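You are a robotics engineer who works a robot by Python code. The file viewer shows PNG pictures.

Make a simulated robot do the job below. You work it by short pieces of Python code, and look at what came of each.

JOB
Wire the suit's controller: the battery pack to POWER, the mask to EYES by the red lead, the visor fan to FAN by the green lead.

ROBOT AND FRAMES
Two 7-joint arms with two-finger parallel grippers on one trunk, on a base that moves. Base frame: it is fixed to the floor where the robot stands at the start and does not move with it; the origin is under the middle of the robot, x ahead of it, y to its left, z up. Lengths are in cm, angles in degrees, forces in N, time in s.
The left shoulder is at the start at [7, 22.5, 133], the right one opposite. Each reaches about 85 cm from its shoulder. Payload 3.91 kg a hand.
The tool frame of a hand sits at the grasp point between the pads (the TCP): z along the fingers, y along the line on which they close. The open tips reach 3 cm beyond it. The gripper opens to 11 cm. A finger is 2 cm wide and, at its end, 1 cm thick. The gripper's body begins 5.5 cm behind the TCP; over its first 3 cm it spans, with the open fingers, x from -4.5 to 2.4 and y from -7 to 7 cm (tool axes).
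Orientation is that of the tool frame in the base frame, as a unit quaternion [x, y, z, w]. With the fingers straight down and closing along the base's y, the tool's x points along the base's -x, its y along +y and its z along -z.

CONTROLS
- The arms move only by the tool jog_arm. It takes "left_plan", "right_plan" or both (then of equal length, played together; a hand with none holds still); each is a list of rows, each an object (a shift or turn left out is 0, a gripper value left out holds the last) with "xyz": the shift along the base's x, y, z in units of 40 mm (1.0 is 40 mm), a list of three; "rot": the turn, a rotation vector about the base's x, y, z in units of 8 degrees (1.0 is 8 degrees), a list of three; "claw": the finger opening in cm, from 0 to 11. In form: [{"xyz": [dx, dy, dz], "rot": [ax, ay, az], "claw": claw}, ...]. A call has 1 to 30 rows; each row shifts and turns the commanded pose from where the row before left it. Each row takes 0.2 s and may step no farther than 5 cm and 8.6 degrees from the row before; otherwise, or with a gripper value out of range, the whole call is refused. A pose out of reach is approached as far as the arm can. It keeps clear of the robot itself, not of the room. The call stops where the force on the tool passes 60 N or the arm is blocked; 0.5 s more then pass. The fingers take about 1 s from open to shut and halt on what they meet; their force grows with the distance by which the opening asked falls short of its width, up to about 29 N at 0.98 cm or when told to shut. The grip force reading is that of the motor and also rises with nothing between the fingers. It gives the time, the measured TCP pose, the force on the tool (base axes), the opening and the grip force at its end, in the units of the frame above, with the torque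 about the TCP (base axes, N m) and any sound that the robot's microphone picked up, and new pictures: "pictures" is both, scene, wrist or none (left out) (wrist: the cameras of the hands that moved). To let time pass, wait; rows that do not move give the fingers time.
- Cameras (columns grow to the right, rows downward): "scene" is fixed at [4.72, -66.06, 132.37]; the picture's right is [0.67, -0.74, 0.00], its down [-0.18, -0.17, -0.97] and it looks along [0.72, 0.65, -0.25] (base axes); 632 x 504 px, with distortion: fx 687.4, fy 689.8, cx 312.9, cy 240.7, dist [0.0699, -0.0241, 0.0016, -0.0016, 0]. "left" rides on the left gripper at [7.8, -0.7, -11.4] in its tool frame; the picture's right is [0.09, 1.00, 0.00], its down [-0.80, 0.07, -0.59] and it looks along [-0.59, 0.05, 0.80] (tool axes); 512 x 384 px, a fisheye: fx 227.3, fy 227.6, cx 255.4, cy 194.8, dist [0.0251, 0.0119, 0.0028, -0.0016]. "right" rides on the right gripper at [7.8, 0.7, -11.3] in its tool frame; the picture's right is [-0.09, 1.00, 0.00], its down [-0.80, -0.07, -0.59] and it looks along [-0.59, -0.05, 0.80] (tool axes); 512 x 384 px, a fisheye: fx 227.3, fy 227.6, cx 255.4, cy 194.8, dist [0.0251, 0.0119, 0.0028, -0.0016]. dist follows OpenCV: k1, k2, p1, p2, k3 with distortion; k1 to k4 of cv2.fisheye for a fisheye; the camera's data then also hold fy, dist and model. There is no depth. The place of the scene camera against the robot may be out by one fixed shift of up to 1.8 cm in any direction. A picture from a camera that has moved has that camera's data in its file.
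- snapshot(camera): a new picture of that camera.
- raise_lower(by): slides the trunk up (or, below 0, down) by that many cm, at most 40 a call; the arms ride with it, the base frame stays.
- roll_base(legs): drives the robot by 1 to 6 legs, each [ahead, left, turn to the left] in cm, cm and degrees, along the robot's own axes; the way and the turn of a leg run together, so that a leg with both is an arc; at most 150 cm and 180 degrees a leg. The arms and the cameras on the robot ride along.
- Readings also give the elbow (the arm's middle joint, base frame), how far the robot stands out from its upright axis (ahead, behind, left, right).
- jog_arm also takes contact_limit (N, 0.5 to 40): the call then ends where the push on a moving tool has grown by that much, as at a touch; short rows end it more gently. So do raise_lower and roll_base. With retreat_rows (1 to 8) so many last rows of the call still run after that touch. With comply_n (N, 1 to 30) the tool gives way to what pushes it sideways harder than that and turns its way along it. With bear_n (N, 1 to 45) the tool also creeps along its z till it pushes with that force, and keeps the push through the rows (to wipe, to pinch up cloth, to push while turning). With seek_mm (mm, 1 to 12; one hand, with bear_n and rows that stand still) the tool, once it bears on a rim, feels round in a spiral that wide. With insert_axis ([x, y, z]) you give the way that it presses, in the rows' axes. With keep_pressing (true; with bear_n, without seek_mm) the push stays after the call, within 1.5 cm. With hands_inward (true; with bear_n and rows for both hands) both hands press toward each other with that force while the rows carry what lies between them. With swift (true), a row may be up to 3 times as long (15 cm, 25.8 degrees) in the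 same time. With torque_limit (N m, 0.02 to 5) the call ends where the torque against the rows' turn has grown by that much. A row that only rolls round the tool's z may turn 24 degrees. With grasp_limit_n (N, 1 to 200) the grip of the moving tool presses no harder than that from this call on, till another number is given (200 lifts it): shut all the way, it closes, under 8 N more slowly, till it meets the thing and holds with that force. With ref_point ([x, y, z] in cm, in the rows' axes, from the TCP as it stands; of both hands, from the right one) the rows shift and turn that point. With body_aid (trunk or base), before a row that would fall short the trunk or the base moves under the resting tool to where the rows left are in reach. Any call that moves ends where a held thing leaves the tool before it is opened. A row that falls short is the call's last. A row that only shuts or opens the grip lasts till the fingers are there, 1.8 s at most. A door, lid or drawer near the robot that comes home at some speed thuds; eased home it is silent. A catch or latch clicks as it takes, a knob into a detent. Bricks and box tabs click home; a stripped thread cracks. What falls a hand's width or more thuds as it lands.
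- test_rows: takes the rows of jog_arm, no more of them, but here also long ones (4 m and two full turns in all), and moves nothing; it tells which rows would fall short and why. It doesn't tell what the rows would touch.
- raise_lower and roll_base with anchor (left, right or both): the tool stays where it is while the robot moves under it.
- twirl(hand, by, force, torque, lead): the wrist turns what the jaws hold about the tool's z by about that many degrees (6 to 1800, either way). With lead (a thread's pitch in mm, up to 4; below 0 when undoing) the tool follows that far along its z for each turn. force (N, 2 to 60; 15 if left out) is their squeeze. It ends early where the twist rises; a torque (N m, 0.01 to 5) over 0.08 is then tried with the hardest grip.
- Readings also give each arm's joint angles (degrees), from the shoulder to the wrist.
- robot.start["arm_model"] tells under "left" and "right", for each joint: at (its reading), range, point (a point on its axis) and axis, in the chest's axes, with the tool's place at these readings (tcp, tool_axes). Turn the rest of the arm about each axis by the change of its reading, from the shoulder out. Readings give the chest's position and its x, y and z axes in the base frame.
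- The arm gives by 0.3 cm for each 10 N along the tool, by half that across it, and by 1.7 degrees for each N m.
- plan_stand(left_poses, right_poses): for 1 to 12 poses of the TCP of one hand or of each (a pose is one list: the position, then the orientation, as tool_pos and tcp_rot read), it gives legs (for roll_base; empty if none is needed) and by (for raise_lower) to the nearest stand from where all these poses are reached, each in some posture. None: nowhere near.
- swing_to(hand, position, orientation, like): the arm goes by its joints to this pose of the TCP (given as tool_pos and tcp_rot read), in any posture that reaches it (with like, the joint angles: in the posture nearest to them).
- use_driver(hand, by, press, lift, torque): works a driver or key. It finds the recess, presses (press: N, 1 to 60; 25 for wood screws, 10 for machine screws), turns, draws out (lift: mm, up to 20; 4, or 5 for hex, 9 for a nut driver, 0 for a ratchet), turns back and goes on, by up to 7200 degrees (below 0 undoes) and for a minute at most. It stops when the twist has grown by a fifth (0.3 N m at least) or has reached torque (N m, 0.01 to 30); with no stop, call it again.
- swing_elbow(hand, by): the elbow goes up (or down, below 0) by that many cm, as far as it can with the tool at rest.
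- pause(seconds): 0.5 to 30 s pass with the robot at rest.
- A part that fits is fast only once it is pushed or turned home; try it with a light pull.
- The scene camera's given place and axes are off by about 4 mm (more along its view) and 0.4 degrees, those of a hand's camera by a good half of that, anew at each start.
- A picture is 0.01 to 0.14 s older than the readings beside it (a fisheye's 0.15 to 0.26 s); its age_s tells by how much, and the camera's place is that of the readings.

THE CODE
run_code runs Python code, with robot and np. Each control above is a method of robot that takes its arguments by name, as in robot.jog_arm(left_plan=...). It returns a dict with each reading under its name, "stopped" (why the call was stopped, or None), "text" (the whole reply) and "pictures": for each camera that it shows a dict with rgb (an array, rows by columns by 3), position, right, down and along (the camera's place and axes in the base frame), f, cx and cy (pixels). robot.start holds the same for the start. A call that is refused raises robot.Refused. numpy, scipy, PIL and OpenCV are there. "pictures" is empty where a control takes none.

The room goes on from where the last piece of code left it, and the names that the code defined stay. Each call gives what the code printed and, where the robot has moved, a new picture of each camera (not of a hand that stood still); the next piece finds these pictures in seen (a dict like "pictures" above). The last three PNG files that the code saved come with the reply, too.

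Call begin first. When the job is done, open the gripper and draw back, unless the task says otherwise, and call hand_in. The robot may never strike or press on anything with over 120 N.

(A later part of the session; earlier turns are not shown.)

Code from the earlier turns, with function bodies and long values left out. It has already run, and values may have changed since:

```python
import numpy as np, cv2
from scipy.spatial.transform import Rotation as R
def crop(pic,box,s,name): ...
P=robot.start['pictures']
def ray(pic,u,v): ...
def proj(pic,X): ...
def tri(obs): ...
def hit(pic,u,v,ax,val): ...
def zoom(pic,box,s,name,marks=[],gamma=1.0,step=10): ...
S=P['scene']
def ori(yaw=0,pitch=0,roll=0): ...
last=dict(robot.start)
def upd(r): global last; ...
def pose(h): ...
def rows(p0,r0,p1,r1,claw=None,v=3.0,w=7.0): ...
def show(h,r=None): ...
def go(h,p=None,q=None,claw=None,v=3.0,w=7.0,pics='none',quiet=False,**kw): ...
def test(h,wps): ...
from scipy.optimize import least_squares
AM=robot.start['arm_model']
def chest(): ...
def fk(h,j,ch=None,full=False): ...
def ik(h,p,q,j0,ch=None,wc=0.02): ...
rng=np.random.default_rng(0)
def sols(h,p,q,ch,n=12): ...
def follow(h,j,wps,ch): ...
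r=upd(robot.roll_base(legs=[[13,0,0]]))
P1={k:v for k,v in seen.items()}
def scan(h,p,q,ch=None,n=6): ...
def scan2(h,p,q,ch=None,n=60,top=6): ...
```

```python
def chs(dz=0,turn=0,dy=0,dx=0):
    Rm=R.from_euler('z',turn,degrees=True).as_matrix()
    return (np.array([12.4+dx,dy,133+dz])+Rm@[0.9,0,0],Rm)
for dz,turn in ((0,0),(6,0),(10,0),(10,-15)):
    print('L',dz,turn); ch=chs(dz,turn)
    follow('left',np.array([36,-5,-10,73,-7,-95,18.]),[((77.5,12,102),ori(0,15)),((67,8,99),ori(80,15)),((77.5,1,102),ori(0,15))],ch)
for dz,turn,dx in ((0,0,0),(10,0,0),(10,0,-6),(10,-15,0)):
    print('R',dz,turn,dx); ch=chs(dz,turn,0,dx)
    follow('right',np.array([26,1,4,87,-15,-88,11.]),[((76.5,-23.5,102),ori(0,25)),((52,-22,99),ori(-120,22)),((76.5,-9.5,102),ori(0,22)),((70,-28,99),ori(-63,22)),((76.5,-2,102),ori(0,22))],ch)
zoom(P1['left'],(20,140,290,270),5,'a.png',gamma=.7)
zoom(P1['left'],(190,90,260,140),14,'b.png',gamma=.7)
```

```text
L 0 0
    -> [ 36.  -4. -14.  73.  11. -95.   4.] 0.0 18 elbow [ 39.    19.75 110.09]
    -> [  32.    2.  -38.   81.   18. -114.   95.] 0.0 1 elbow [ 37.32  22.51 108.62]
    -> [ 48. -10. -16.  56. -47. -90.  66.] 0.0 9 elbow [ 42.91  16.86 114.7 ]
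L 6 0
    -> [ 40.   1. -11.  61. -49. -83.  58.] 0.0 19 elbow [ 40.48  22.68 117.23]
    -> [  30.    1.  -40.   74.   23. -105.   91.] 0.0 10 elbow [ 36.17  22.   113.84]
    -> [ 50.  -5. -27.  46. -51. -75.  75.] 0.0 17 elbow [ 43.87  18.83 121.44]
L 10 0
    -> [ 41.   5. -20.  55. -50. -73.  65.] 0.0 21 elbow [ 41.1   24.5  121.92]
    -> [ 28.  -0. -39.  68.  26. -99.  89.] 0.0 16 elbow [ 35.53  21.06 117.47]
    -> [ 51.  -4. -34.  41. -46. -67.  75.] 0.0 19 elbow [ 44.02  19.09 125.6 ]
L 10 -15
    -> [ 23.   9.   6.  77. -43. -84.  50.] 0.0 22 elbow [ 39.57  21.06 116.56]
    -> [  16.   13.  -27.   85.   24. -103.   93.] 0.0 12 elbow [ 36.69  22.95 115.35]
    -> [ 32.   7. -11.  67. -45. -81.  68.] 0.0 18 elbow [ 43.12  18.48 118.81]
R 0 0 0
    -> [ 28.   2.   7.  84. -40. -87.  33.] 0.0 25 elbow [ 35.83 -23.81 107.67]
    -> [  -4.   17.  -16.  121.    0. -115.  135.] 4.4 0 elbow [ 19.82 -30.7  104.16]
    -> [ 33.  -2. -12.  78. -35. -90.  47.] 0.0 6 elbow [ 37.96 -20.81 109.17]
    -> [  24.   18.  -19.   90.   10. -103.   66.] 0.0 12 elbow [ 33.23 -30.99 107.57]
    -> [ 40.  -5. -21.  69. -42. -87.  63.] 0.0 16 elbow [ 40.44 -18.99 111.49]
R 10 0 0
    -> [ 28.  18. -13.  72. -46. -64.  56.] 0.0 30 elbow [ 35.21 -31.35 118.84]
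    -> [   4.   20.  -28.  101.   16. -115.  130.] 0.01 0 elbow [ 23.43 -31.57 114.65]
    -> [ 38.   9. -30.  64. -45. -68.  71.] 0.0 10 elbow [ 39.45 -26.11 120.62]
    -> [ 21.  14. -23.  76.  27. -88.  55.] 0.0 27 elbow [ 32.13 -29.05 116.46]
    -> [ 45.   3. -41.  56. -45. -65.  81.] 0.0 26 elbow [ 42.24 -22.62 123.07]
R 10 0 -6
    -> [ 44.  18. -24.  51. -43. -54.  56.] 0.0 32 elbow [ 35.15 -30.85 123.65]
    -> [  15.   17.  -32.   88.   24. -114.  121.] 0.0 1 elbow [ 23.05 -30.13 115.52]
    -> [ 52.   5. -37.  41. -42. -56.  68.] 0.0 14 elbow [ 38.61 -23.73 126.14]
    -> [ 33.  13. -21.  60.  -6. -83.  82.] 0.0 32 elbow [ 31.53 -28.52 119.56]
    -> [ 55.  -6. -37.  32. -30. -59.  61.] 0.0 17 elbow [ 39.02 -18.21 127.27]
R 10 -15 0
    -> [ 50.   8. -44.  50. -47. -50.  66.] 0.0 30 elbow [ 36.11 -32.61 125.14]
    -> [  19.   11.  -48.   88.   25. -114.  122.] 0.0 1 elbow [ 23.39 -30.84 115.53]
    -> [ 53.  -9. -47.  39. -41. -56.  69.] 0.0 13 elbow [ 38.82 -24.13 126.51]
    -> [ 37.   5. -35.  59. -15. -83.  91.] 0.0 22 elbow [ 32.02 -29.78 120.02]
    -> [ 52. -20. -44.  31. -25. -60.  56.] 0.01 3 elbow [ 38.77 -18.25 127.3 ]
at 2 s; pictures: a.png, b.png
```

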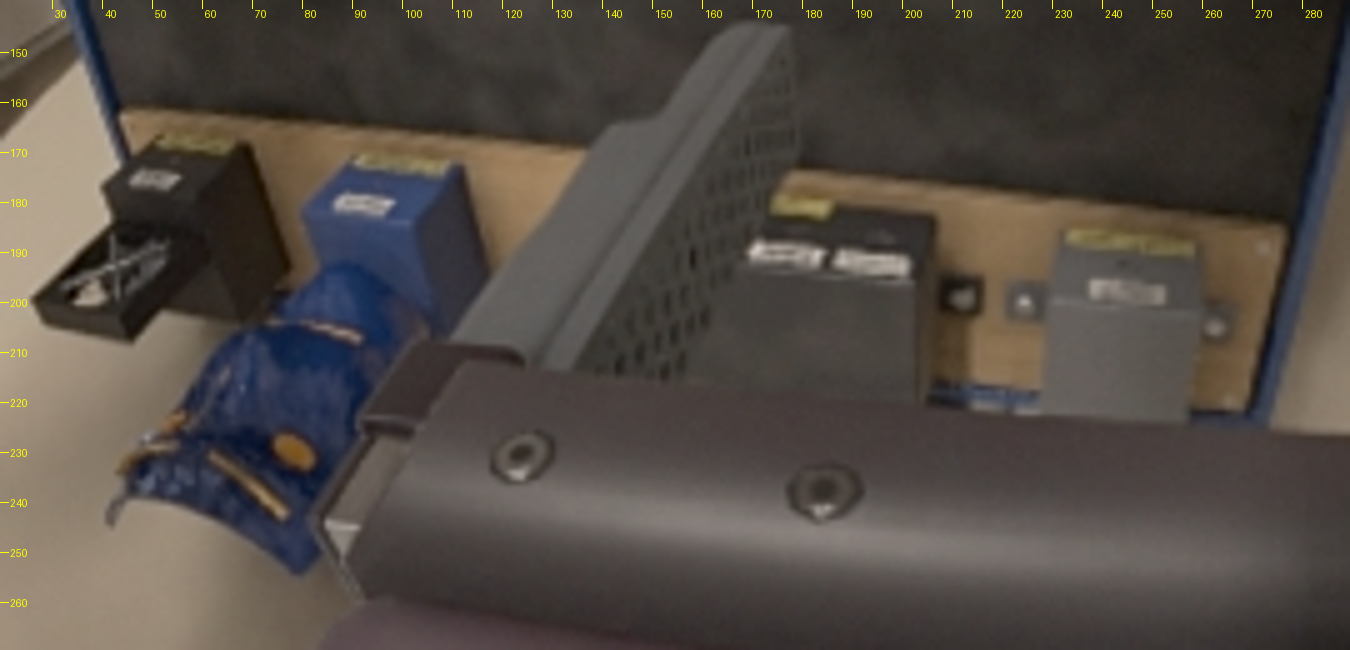

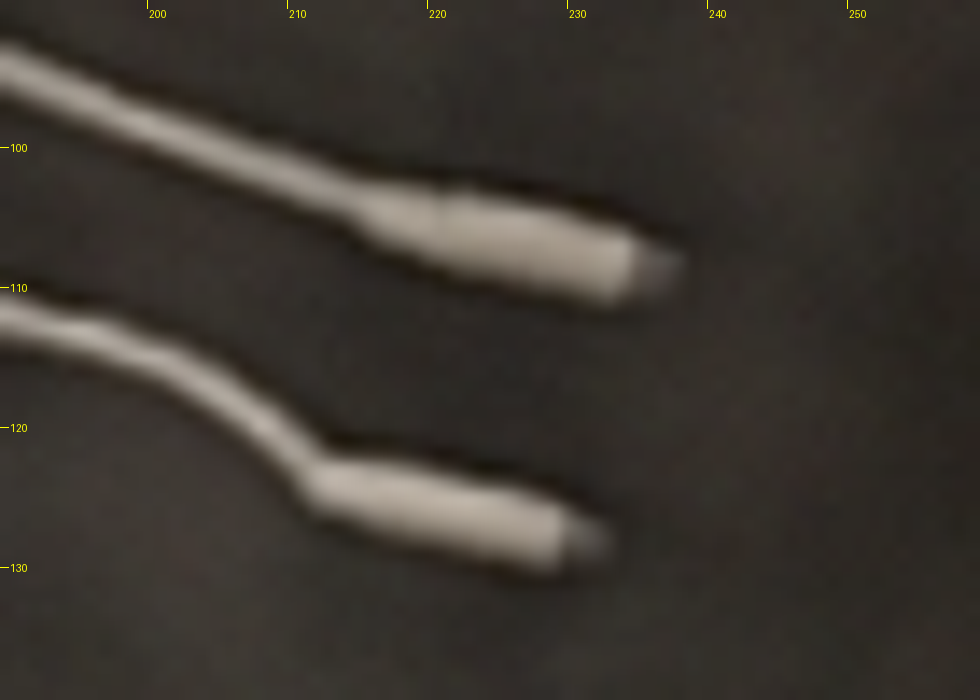

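```python
L0,L1=P['left'],P1['left'];R0p,R1p=P['right'],P1['right']
print('left wall',hit(L0,340,50,2,0),hit(L0,321,138,2,0))
print('right cab',hit(R0p,147,10,2,0),hit(R0p,160,110,2,0))
print('drawer', tri([(L0,475,244),(L1,474,244)]))
zoom(L0,(400,130,512,350),4,'a.png'); zoom(L1,(400,130,512,350),4,'b.png')
print(hit(S,122,131,1,60),hit(S,122,131,1,70),hit(S,165,150,0,93))
print(tri([(R0p,158,79),(R1p,142,57)]),tri([(R0p,57,203),(R1p,36,170)]))
```

```text
left wall [34.92 62.24  0.  ] [93.39 61.71  0.  ]
right cab [  1.45 -82.73   0.  ] [ 64.17 -87.69   0.  ]
drawer (array([ 23.66, -36.35, 160.93]), [array([-671.9, -100.9]), array([-595.8, -176.7])])
[ 85.95  60.   118.75] [ 92.4   70.   117.67] [ 93.    55.36 114.61]
(array([ 42.39, -67.  ,  44.75]), [array([-4.7,  3.5]), array([ 5. , -3.5])]) (array([ 64.6 , -90.24,  94.64]), [array([-0.6,  0.4]), array([ 0.6, -0.4])])
at 2 s; pictures: a.png, b.png
```

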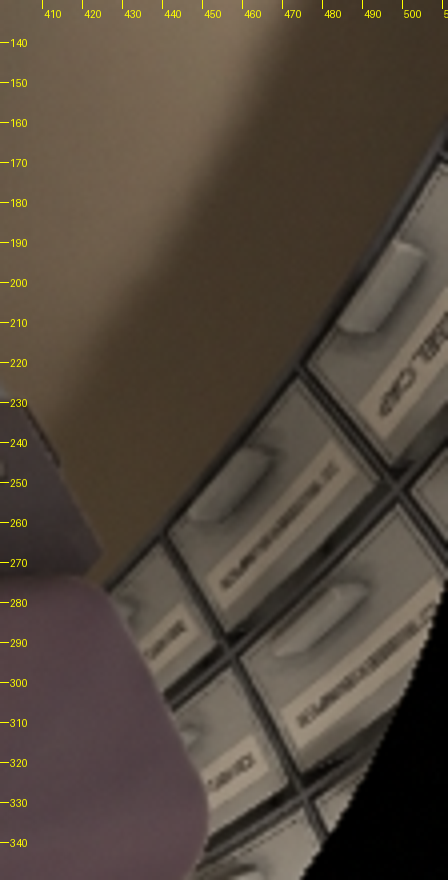

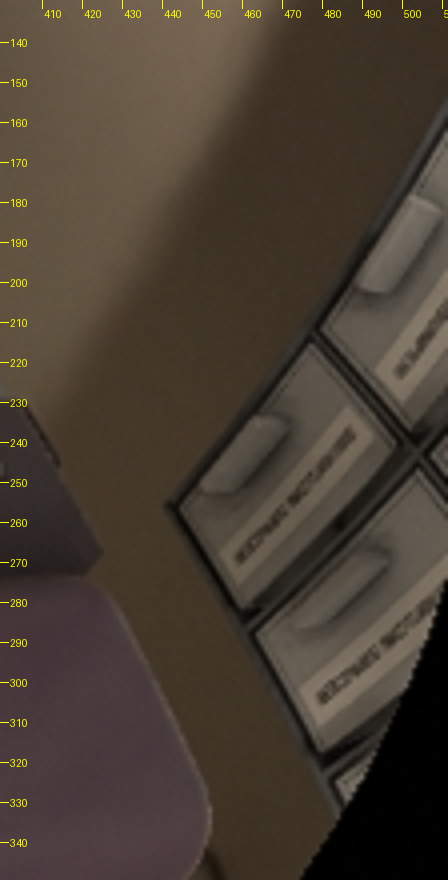

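```python
print(tri([(S,122,131),(L1,441,256)]))
def simswing(h,j1,ch=None,j0=None):
    ch=ch or chest(); j0=np.array(last[h+'_joint angles']) if j0 is None else j0
    for s in np.linspace(0,1,9):
        p,q,pts=fk(h,j0+(j1-j0)*s,ch,True); print('  el',np.round(pts[3]),'w5',np.round(pts[4]),'w6',np.round(pts[5]),'tcp',np.round(p))
ch=chs(10)
jL,e,m=ik('left',np.array([62,10,124.]),ori(0,20),np.array([41,5,-20,55,-50,-73,65.]),ch); print(jL,e,m)
simswing('left',jL,ch)
jL2,e,m=ik('left',np.array([62,10,124.]),ori(0,20),np.array([91,20,-100,65,-68,-5,136.]),ch,wc=0.001); print(jL2,e,m)
simswing('left',jL2,ch)
jR,e,m=ik('right',np.array([55,-28,124.]),ori(0,20),np.array([28,18,-13,72,-46,-64,56.]),ch); print(jR,e,m)
simswing('right',jR,ch)
```

```text
(array([ 80.05,  50.69, 119.76]), [array([ 0.4, -0. ]), array([ 0.3, -0.3])])
[  19.22    0.29  -20.81  120.05    0.11 -115.     20.71] 1.4938306361350346 2.1316282072803006e-13
  el [ 39.  33. 164.] w5 [ 57.  11. 163.] w6 [ 62.  14. 158.] tcp [ 62.  14. 139.]
  el [ 44.  31. 159.] w5 [ 57.   6. 157.] w6 [ 61.   6. 151.] tcp [ 64.   4. 132.]
  el [ 47.  30. 153.] w5 [ 55.   2. 152.] w6 [ 57.  -1. 146.] tcp [ 63.  -8. 129.]
  el [ 49.  28. 146.] w5 [ 52.   0. 149.] w6 [ 53.  -5. 144.] tcp [ 60. -18. 131.]
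  el [ 49.  27. 138.] w5 [ 51.  -0. 147.] w6 [ 50.  -7. 144.] tcp [ 60. -22. 137.]
  el [ 47.  26. 131.] w5 [ 50.   1. 146.] w6 [ 49.  -6. 146.] tcp [ 63. -19. 142.]
  el [ 43.  24. 125.] w5 [ 50.   4. 144.] w6 [ 51.  -3. 147.] tcp [ 67. -10. 141.]
  el [ 38.  23. 119.] w5 [ 51.   8. 140.] w6 [ 53.   3. 145.] tcp [ 68.   1. 134.]
  el [ 32.  22. 115.] w5 [ 50.  13. 135.] w6 [ 54.  11. 141.] tcp [ 62.  10. 123.]
[ 112.52   32.26 -104.71  111.55  -76.84   -2.67  168.67] 8.386113917078307e-05 3.325199049767633
  el [ 39.  33. 164.] w5 [ 57.  11. 163.] w6 [ 62.  14. 158.] tcp [ 62.  14. 139.]
  el [ 40.  33. 163.] w5 [ 57.  11. 161.] w6 [ 61.  13. 155.] tcp [ 62.  14. 136.]
  el [ 41.  34. 161.] w5 [ 57.  11. 159.] w6 [ 61.  13. 153.] tcp [ 62.  14. 134.]
  el [ 42.  34. 160.] w5 [ 57.  10. 157.] w6 [ 60.  12. 151.] tcp [ 62.  13. 132.]
  el [ 42.  35. 159.] w5 [ 56.  10. 155.] w6 [ 60.  12. 149.] tcp [ 63.  13. 130.]
  el [ 43.  35. 157.] w5 [ 56.  10. 153.] w6 [ 59.  11. 147.] tcp [ 63.  12. 128.]
  el [ 44.  36. 156.] w5 [ 55.  10. 152.] w6 [ 58.  11. 145.] tcp [ 62.  12. 127.]
  el [ 44.  36. 154.] w5 [ 54.  10. 150.] w6 [ 57.  10. 143.] tcp [ 62.  11. 125.]
  el [ 44.  37. 153.] w5 [ 53.  10. 149.] w6 [ 56.  10. 142.] tcp [ 62.  10. 124.]
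[   2.86   -3.41   11.25  138.85    0.15 -115.    -11.87] 2.2332686979094643 2.0747847884194925e-12
  el [ 30. -40. 165.] w5 [ 51. -22. 161.] w6 [ 56. -24. 156.] tcp [ 56. -24. 137.]
  el [ 27. -47. 159.] w5 [ 50. -30. 159.] w6 [ 54. -31. 153.] tcp [ 61. -28. 136.]
  el [ 24. -51. 151.] w5 [ 48. -36. 155.] w6 [ 53. -35. 150.] tcp [ 65. -31. 136.]
  el [ 21. -52. 142.] w5 [ 46. -40. 150.] w6 [ 51. -37. 146.] tcp [ 68. -34. 137.]
  el [ 20. -51. 133.] w5 [ 44. -41. 144.] w6 [ 50. -37. 143.] tcp [ 69. -38. 137.]
  el [ 20. -46. 125.] w5 [ 43. -39. 139.] w6 [ 49. -35. 140.] tcp [ 67. -41. 136.]
  el [ 20. -39. 118.] w5 [ 43. -36. 136.] w6 [ 49. -32. 139.] tcp [ 64. -41. 131.]
  el [ 22. -31. 114.] w5 [ 42. -31. 134.] w6 [ 48. -30. 139.] tcp [ 60. -37. 126.]
  el [ 23. -21. 113.] w5 [ 42. -26. 134.] w6 [ 47. -27. 140.] tcp [ 55. -28. 123.]
at 2 s; pictures: none, as the robot has not moved
```

```python
r=upd(robot.raise_lower(by=9)); show('left',r)
t=test('left',[((66,8,120),ori(0,25)),((73,7,108),ori(0,30))])
if 'every row' in t['text']:
    go('left',(66,8,120),ori(0,25)); r=go('left',(73,7,108),ori(0,30)); print(r['text'])
```

```text
left t 3.7 pos [ 62.04  13.86 137.26] yaw/pitch/roll [ 0.11 -0.11  0.  ] F [0.8, 1.1, 0.8] T [0.0, -0.04, 0.0] w 10.98 gf 0.1 J [139.2, 23.5, -120.4, 90.5, -83.8, 43.9, 147.1] stop None
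4 every row is in reach
left t 6.1 pos [ 65.97   8.28 120.14] yaw/pitch/roll [-0.02 24.71 -0.11] F [-0.1, 0.5, 0.5] T [-0.04, 0.02, -0.01] w 10.98 gf 0.1 J [116.6, 24.8, -116.9, 106.4, -64.2, -5.7, 169.8] stop None
left t 7.7 pos [ 72.96   6.86 108.08] yaw/pitch/roll [-0.   30.27  0.  ] F [0.4, -0.1, 1.1] T [0.02, 0.02, -0.02] w 10.98 gf 0.1 J [92.8, 20.1, -113.5, 85.7, -54.7, -23.5, 153.6] stop None
time: 7.7
left_tool_pos: [72.96, 6.86, 108.08]
left_tcp_rot: [0.0, 0.965, 0.0, 0.261]
left_force: [0.4, -0.1, 1.1]
left_wrist_torque: [0.02, 0.02, -0.02]
left_grip_width: 10.98
left_finger_force: 0.1
left_joint angles: [92.8, 20.1, -113.5, 85.7, -54.7, -23.5, 153.6]
left_elbow: [48.34, 31.08, 142.66]
right_tool_pos: [55.81, -24.51, 135.15]
right_tcp_rot: [-0.001, 1.0, 0.0, -0.001]
right_force: [0.8, -0.1, 0.1]
right_wrist_torque: [0.0, -0.02, 0.01]
right_grip_width: 11.0
right_finger_force: 0.1
right_joint angles: [-21.7, 140.5, 39.4, 112.1, -74.6, 44.1, 145.8]
right_elbow: [29.97, -40.38, 163.76]
left joints allow a turn about the tool's z of: [350.0, -190.0]
trunk travel left (down, up): [-91.5, 2.5]
robot x, y, heading: [12.38, -0.05, 0.2]
stands out: [62.8, 26.5, 38.6, 48.6]
chest position: [13.25, -0.2, 141.94]
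chest axes: [[1.0, 0.0025, -0.0043], [-0.0025, 1.0, 0.0006], [0.0043, -0.0006, 1.0]]
at 8 s; pictures: scene, right, left
```

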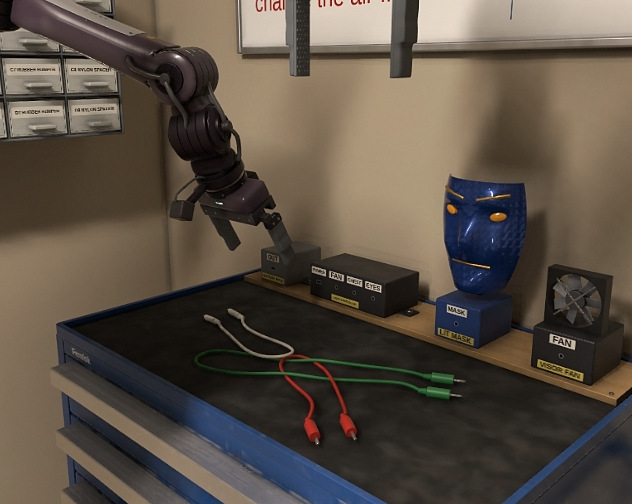

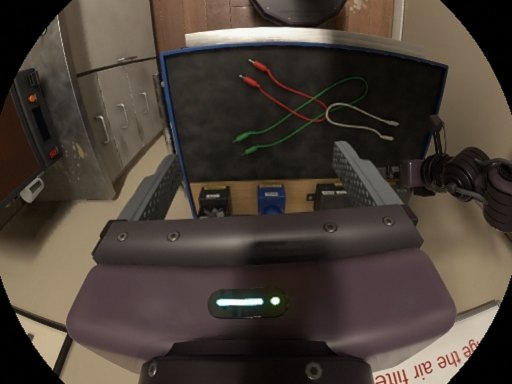

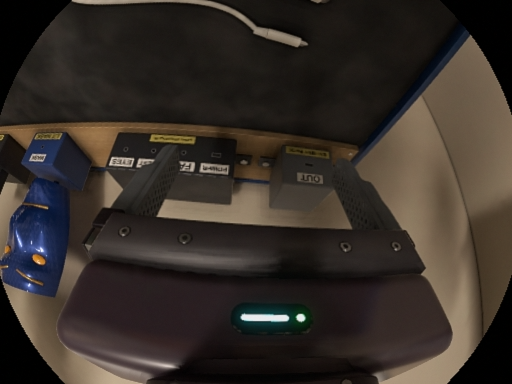

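```python
V={}
V['a']=seen['left']
def snap(h):
    r=robot.snapshot(camera=h); 
    return r['pictures'][h]
go('left',(76,11,102.5),ori(0,30),claw=7); V['b']=snap('left')
go('left',(76,1,102.5),ori(0,30),claw=9); V['c']=snap('left')
zoom(V['a'],(100,120,370,220),5,'a.png',gamma=.7)
zoom(V['b'],(100,130,320,230),6,'b.png',gamma=.7)
zoom(V['c'],(140,130,400,230),5,'c.png',gamma=.7)
```

```text
left t 9.3 pos [ 75.79  10.98 102.38] yaw/pitch/roll [ 0.17 30.27  0.19] F [-0.7, 0.1, 0.3] T [0.02, 0.01, -0.03] w 7.01 gf 0.0 J [86.9, 21.2, -117.9, 76.2, -43.7, -21.5, 143.9] stop None
left t 10.6 pos [ 75.87   0.86 102.44] yaw/pitch/roll [ 0.11 29.55 -0.03] F [-0.4, -1.1, -0.5] T [0.03, 0.04, 0.01] w 8.99 gf 0.0 J [84.4, 5.3, -114.1, 64.2, -50.4, -20.6, 149.1] stop None
at 11 s; pictures: scene, left, a.png, b.png, c.png
```

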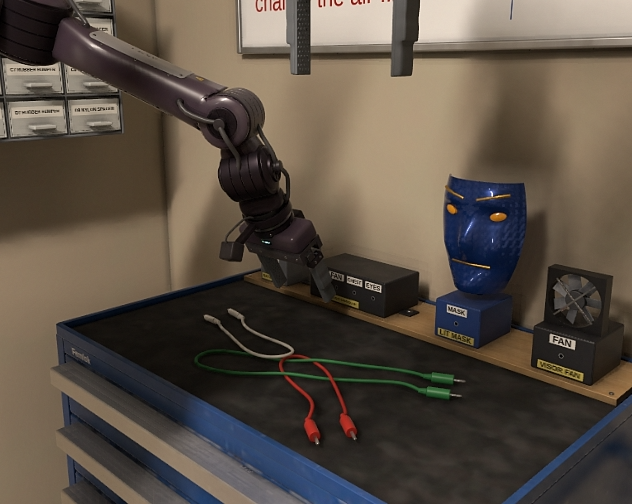

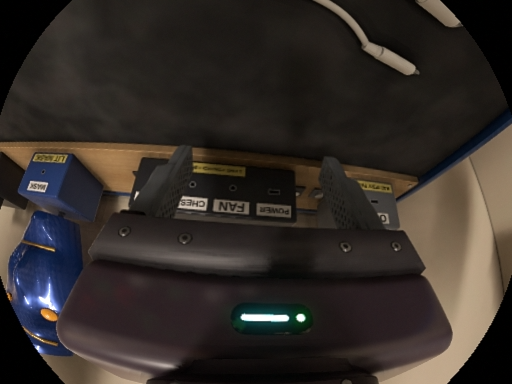

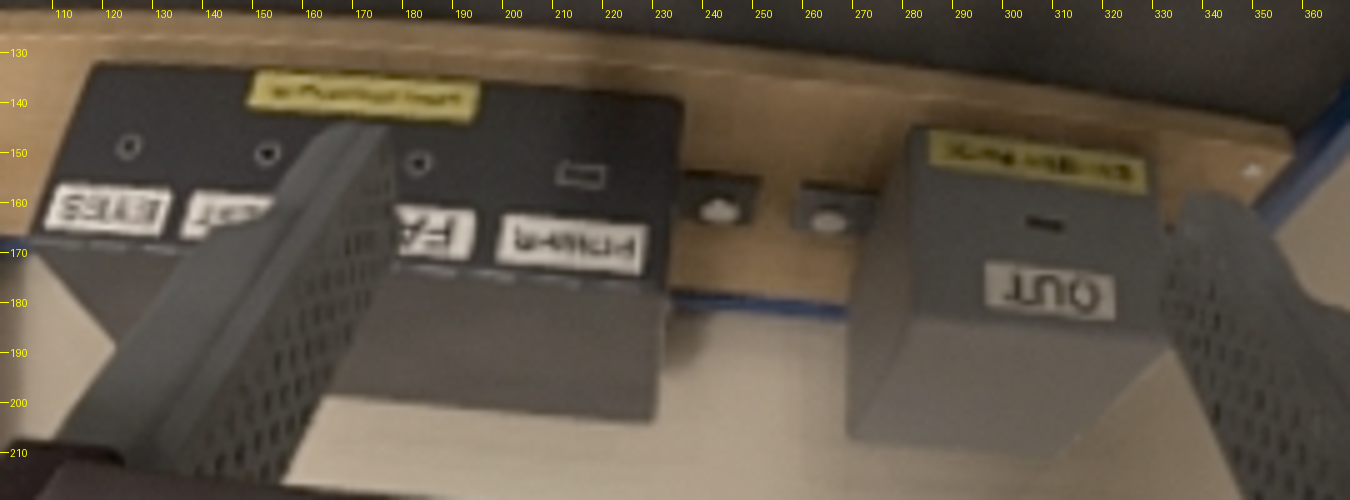

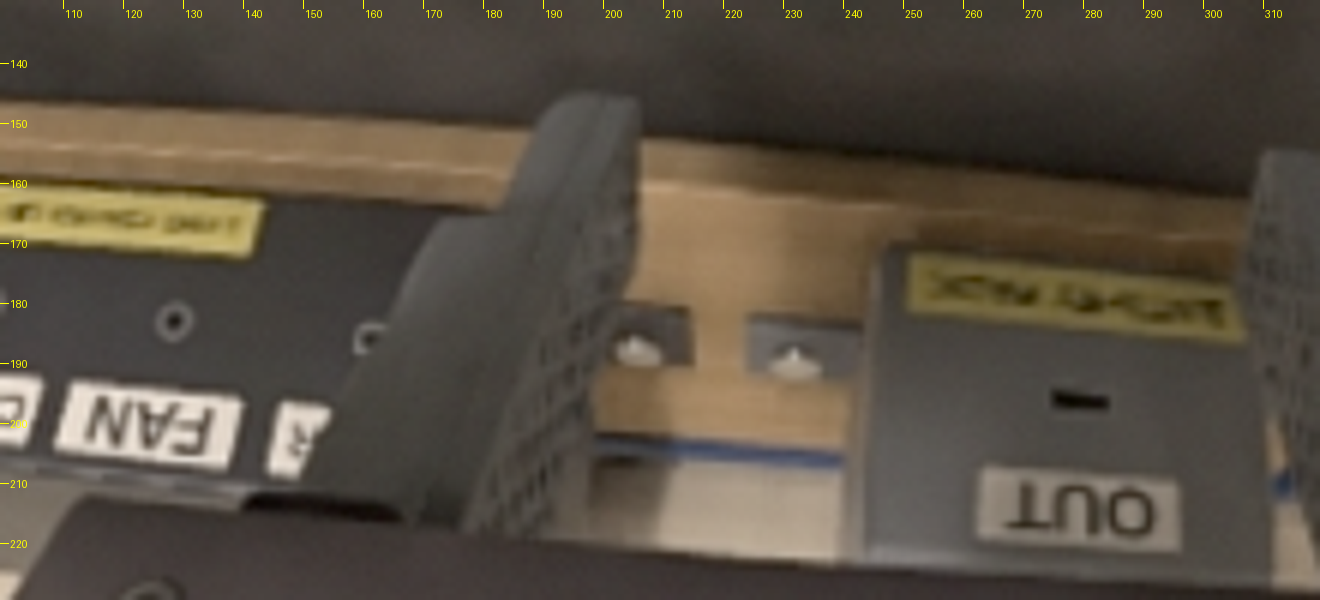

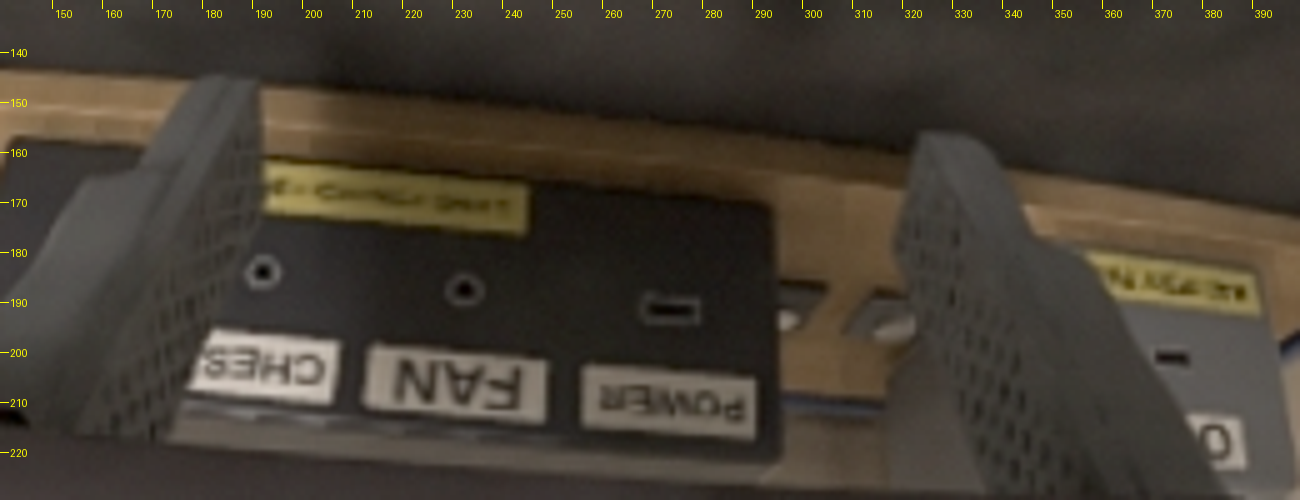

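```python
def dark(pic,u,v,ru=3,rv=3,sign=-1):
    g=np.asarray(pic['rgb']).astype(float).mean(2)*sign
    for _ in range(2):
        ui,vi=int(round(u)),int(round(v)); w=g[vi-rv:vi+rv+1,ui-ru:ui+ru+1]
        th=w.max()-0.55*(w.max()-np.median(w)); w=np.clip(w-th,0,None)
        yy,xx=np.mgrid[vi-rv:vi+rv+1,ui-ru:ui+ru+1]; u,v=(w*xx).sum()/w.sum(),(w*yy).sum()/w.sum()
    return u,v
def T(name,obs,ru=2,rv=2):
    o=[(p,*dark(p,u,v,ru,rv)) for p,u,v in obs]; X,res=tri(o); print(name,X,res,[np.round(x[1:],1) for x in o]); return X
OUT=T('OUT',[(V['a'],308.5,164.3),(V['b'],279.5,196.2),(V['c'],374,201)],6,3)
POW=T('POW',[(V['a'],215.8,154.5),(V['c'],273.7,191.5)],4,2)
FANc=T('FAN',[(V['a'],183.3,152),(V['b'],128.5,183),(V['c'],232.5,187.4)])
CH=T('CH',[(V['a'],153,150.2),(V['c'],192,183.8)])
for X in (OUT,POW,FANc,CH): print(proj(S,X))
zoom(S,(255,250,395,320),9,'a.png',[OUT,POW,FANc,CH],gamma=.7)
zoom(V['c'],(340,0,480,90),8,'b.png',gamma=.8)
zoom(V['a'],(230,0,340,60),10,'c.png',gamma=.8)
```

```text
OUT [ 82.43  13.62 100.04] [array([1. , 0.2]), array([-0.9, -0.6]), array([-0.3,  0.4])] [array([308.6, 164.4]), array([279.3, 196.4]), array([373.9, 201.4])]
POW [82.09  3.1  99.74] [array([-1. ,  1.5]), array([ 1.3, -1.8])] [array([220.3, 151.8]), array([273.4, 191.5])]
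FAN [81.86 -0.84 99.99] [array([1.6, 0.2]), array([-1. , -0.6]), array([-1.1,  0.5])] [array([183.3, 152. ]), array([128.6, 183.1]), array([232.5, 187.5])]
CH [ 80.82  -4.23 100.47] [array([ 0.6, -0.8]), array([-0.8,  1. ])] [array([153.1, 150.2]), array([192.2, 184. ])]
[268.94 263.27]
[314.26 278.05]
[332.34 281.95]
[345.15 285.14]
at 11 s; pictures: a.png, b.png, c.png
```

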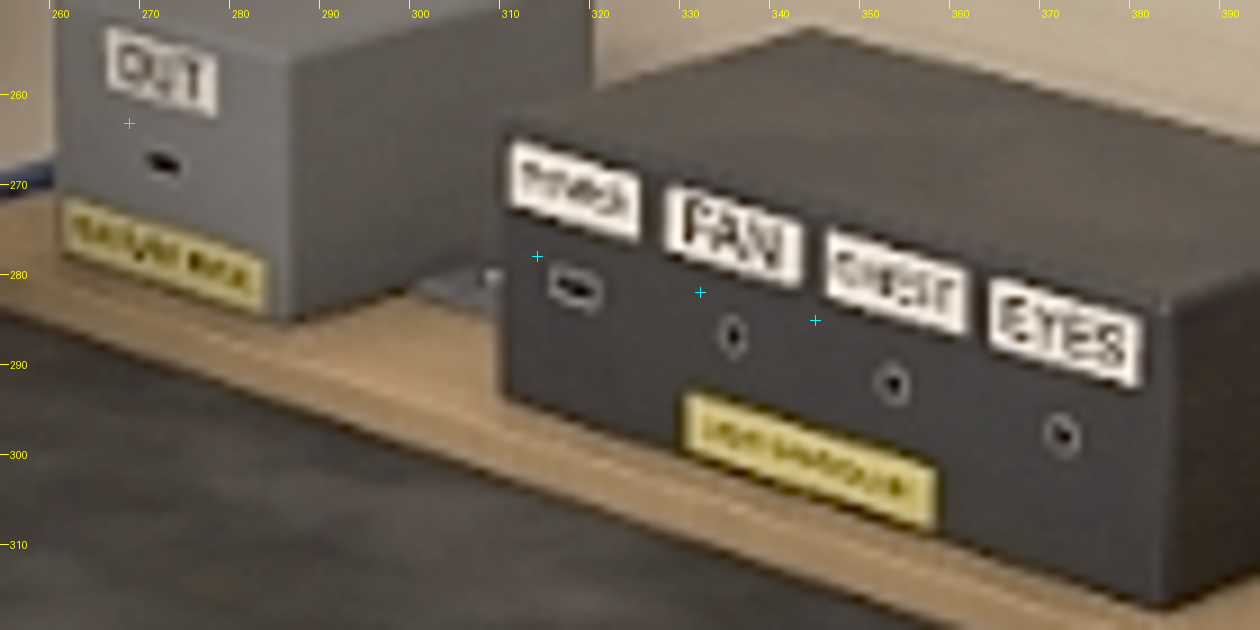

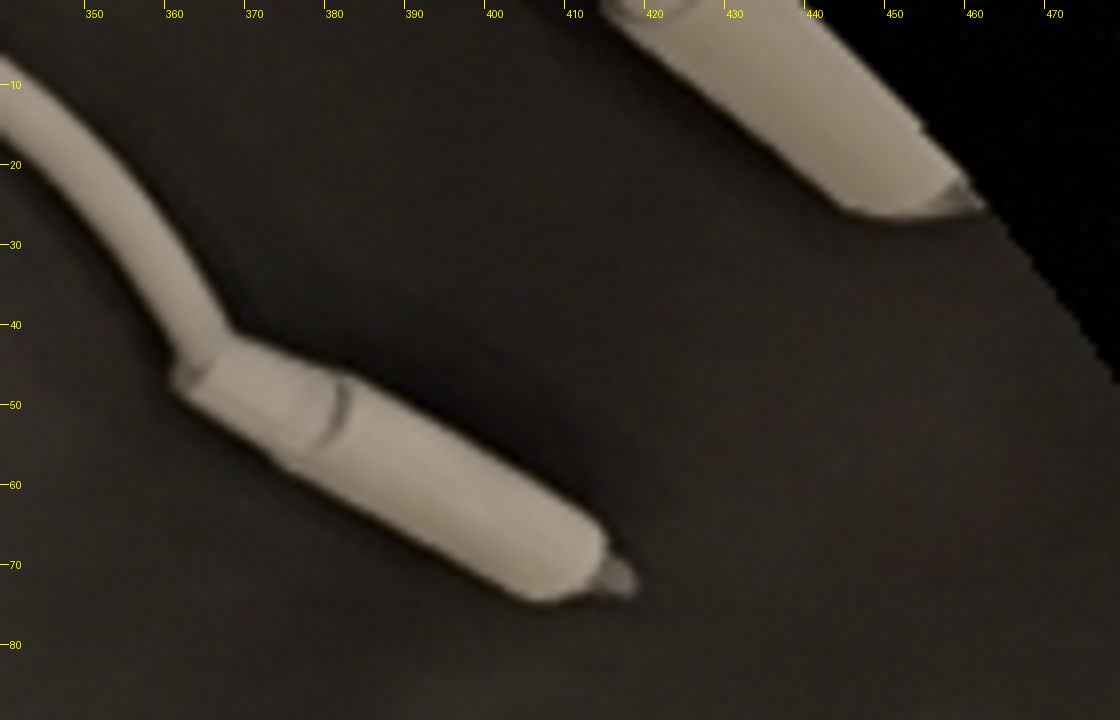

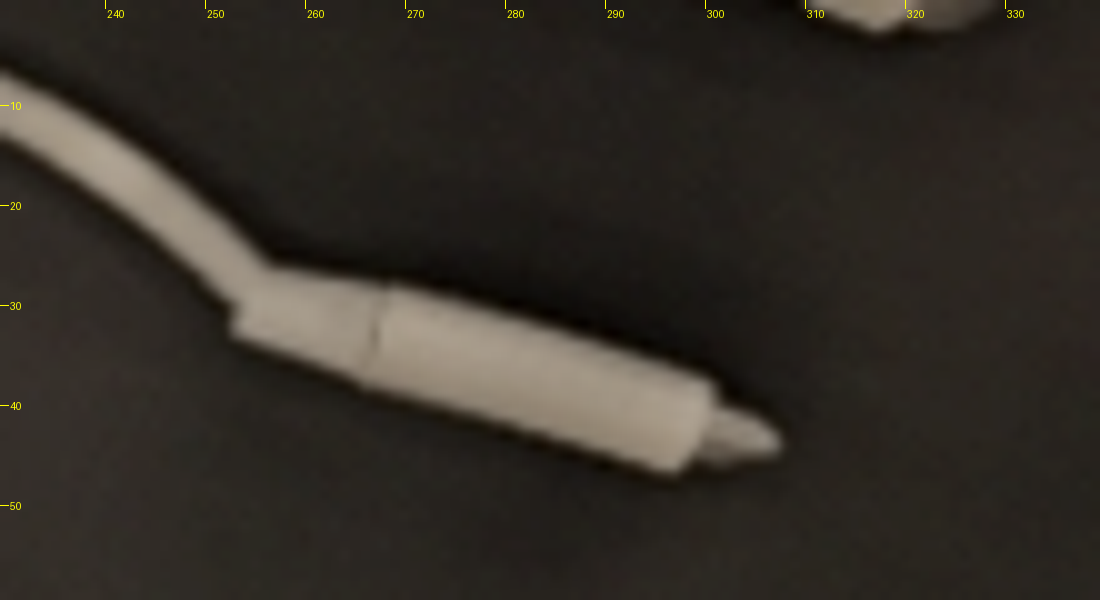

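```python
go('left',(72,6,108),ori(0,20),claw=5)
test('left',[((68,8,108),ori(78,12)),((68,8,99),ori(78,12))])
r=upd(robot.swing_elbow(hand='left',by=-25)); show('left',r); print(r['text'][:200], last['left_elbow'])
test('left',[((68,8,108),ori(78,12)),((68,8,99),ori(78,12))])
```

```text
left t 11.7 pos [ 71.97   5.8  108.12] yaw/pitch/roll [-0.13 20.39 -0.09] F [0.3, 0.0, 0.4] T [-0.01, 0.02, 0.02] w 5.0 gf 0.2 J [92.9, 17.1, -110.1, 79.9, -62.0, -12.4, 152.5] stop None
5 left hand would fall short: row 2, 3, 4, 5 (row 2: joint 5, 7 at its end (1 is at the shoulder); short by 0.6 cm and 9.0 degrees; another posture of the arm reaches the last pose; with body_aid the robot looks for a place from which the rows are in reach)
left t 13.3 pos [ 71.93   6.11 108.03] yaw/pitch/roll [-0.25 19.92 -0.07] F [0.9, 0.4, 0.3] T [-0.02, -0.03, -0.03] w 5.0 gf 0.0 J [59.4, 15.6, -56.7, 72.4, -84.2, -49.7, 128.7] stop None
time: 13.3
left_tool_pos: [71.93, 6.11, 108.03]
left_tcp_rot: [0.002, 0.985, -0.001, 0.173]
left_force: [0.9, 0.4, 0.3]
left_wrist_torque: [-0.02, -0.03, -0.03]
left_grip_width: 5.0
left_finger_force: [45.24, 29.04, 127.59]
5 left hand would fall short: row 2, 3, 4, 5 (row 2: joint 5, 7 at its end (1 is at the shoulder); short by 0.7 cm and 9.0 degrees; another posture of the arm reaches the last pose; with body_aid the robot looks for a place from which the rows are in reach)
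at 13 s; pictures: scene, left
```

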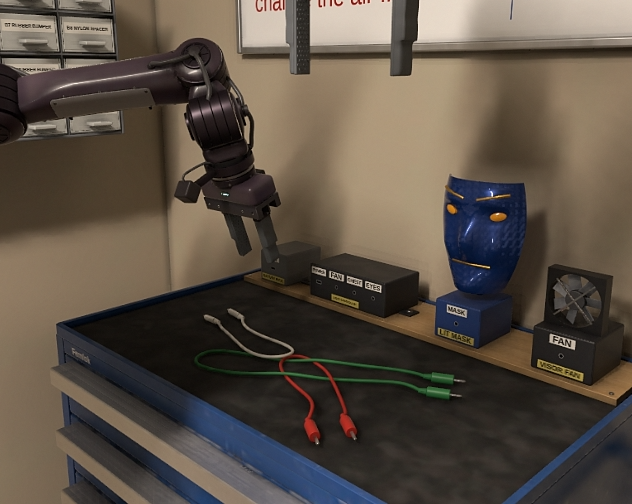

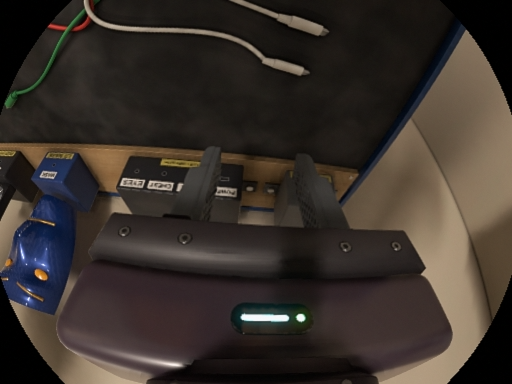

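```python
V['d']=seen['left']
j1,e,m=ik('left',np.array([69,6,108.]),ori(20,15),np.array([35,0,-20,70,0,-95,40.])); print(j1,e,m); simswing('left',j1)
j2,e,m=ik('left',np.array([68,8,107.]),ori(78,10),np.array([28,0,-39,68,26,-99,89.])); print(j2,e,m); simswing('left',j2,j0=j1)
```

```text
[  27.86    0.53  -33.8    86.52   20.07 -101.07   32.18] 0.0020203133194834255 13.932767794722082
  el [ 45.  29. 128.] w5 [ 67.  11. 132.] w6 [ 65.   6. 126.] tcp [ 72.   6. 108.]
  el [ 45.  28. 126.] w5 [ 66.   9. 131.] w6 [ 65.   4. 126.] tcp [ 74.   3. 109.]
  el [ 44.  27. 124.] w5 [ 64.   8. 129.] w6 [ 65.   2. 126.] tcp [ 75.   1. 110.]
  el [ 42.  26. 122.] w5 [ 63.   8. 128.] w6 [ 65.   1. 126.] tcp [ 77.  -0. 111.]
  el [ 41.  25. 121.] w5 [ 62.   7. 127.] w6 [ 65.   0. 127.] tcp [ 77.   0. 112.]
  el [ 40.  24. 119.] w5 [ 61.   7. 126.] w6 [ 65.   0. 127.] tcp [ 76.   2. 112.]
  el [ 38.  24. 118.] w5 [ 60.   6. 125.] w6 [ 65.   1. 127.] tcp [ 75.   4. 111.]
  el [ 37.  23. 117.] w5 [ 59.   6. 124.] w6 [ 65.   2. 127.] tcp [ 72.   5. 110.]
  el [ 35.  22. 116.] w5 [ 58.   6. 123.] w6 [ 64.   4. 126.] tcp [ 69.   6. 108.]
[  32.1    -0.24  -33.06   78.9    20.36 -110.79   87.11] 0.00266821934663993 4.210200252414339
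  el [ 35.  22. 116.] w5 [ 58.   6. 123.] w6 [ 64.   4. 126.] tcp [ 69.   6. 108.]
  el [ 35.  22. 116.] w5 [ 58.   6. 123.] w6 [ 65.   4. 126.] tcp [ 69.   6. 108.]
  el [ 36.  22. 116.] w5 [ 58.   6. 123.] w6 [ 65.   4. 126.] tcp [ 69.   7. 108.]
  el [ 36.  22. 116.] w5 [ 59.   6. 123.] w6 [ 65.   4. 126.] tcp [ 69.   7. 108.]
  el [ 36.  22. 116.] w5 [ 59.   6. 123.] w6 [ 66.   5. 126.] tcp [ 69.   7. 107.]
  el [ 36.  22. 117.] w5 [ 59.   6. 123.] w6 [ 66.   5. 126.] tcp [ 68.   7. 107.]
  el [ 36.  21. 117.] w5 [ 60.   6. 123.] w6 [ 67.   5. 126.] tcp [ 68.   8. 107.]
  el [ 37.  21. 117.] w5 [ 60.   6. 123.] w6 [ 67.   5. 126.] tcp [ 68.   8. 107.]
  el [ 37.  21. 117.] w5 [ 60.   6. 123.] w6 [ 67.   5. 126.] tcp [ 68.   8. 107.]
at 13 s; pictures: none, as the robot has not moved
```

```python
r=upd(robot.swing_to(hand='left',position=[69,6,108],orientation=list(ori(20,15).as_quat()),like=list(map(float,j1)))); show('left',r)
t=test('left',[((68,9,105),ori(78,10)),((68,9,99),ori(78,10))])
if 'every row' in t['text']:
    go('left',(68,9,105),ori(78,10),claw=8); V['e']=snap('left')
    zoom(V['e'],(170,70,350,200),7,'a.png',gamma=.8)
```

```text
left t 16.1 pos [ 69.     6.02 108.07] yaw/pitch/roll [19.93 14.88 -0.28] F [-0.4, -0.7, -0.1] T [-0.02, 0.02, -0.01] w 5.0 gf 0.0 J [27.3, 0.9, -33.7, 88.0, 19.9, -101.4, 32.4] stop None
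4 every row is in reach
left t 18.3 pos [ 67.94   8.8  105.  ] yaw/pitch/roll [77.82 10.22  0.6 ] F [0.0, -0.6, -1.1] T [0.0, 0.07, 0.02] w 7.96 gf 0.0 J [34.1, 2.4, -40.5, 75.7, 41.4, -110.8, 71.4] stop None
at 18 s; pictures: scene, left, a.png
```

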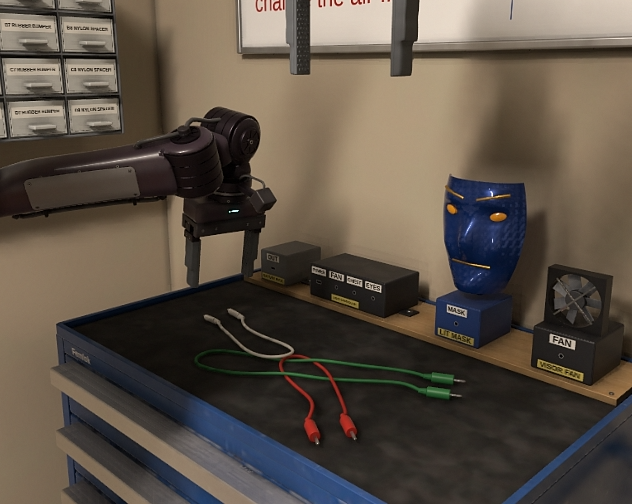

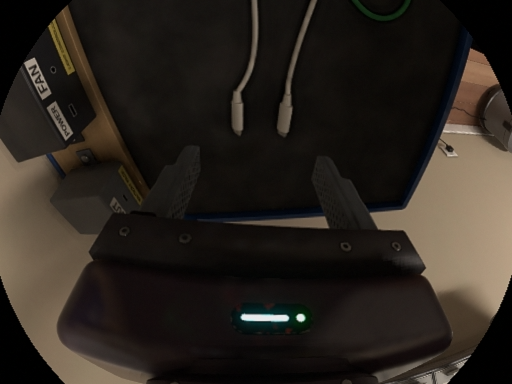

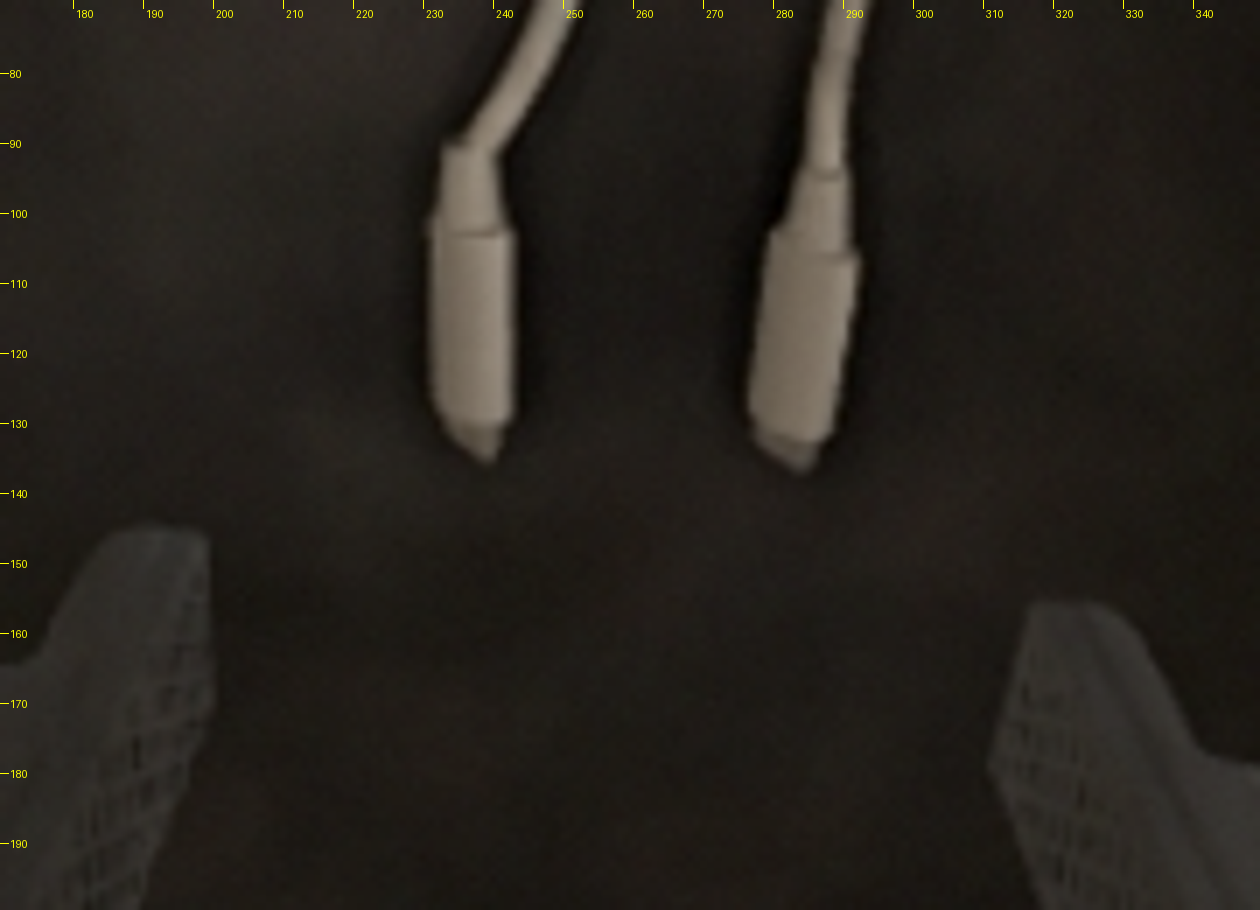

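```python
go('left',(70.5,9,101),ori(78,10)); V['f']=snap('left')
go('left',(66,9,101),ori(78,10)); V['g']=snap('left')
zoom(V['f'],(220,90,350,180),9,'a.png',gamma=.6)
zoom(V['g'],(160,90,290,180),9,'b.png',gamma=.6)
zoom(V['d'],(250,5,340,85),11,'c.png',gamma=.8)
```

```text
left t 19.3 pos [ 70.5    9.03 101.05] yaw/pitch/roll [78.09  9.81 -0.28] F [-0.4, 0.3, -0.8] T [0.0, -0.01, 0.0] w 7.96 gf 0.0 J [34.0, -3.4, -34.1, 64.3, 40.0, -99.9, 68.7] stop None
left t 20.8 pos [ 66.14   9.12 100.78] yaw/pitch/roll [78.18 10.2  -0.01] F [-0.6, 0.2, 0.4] T [0.01, -0.02, -0.03] w 7.96 gf 0.1 J [28.5, 2.6, -40.5, 76.2, 43.4, -105.3, 70.6] stop None
at 21 s; pictures: scene, left, a.png, b.png, c.png
```

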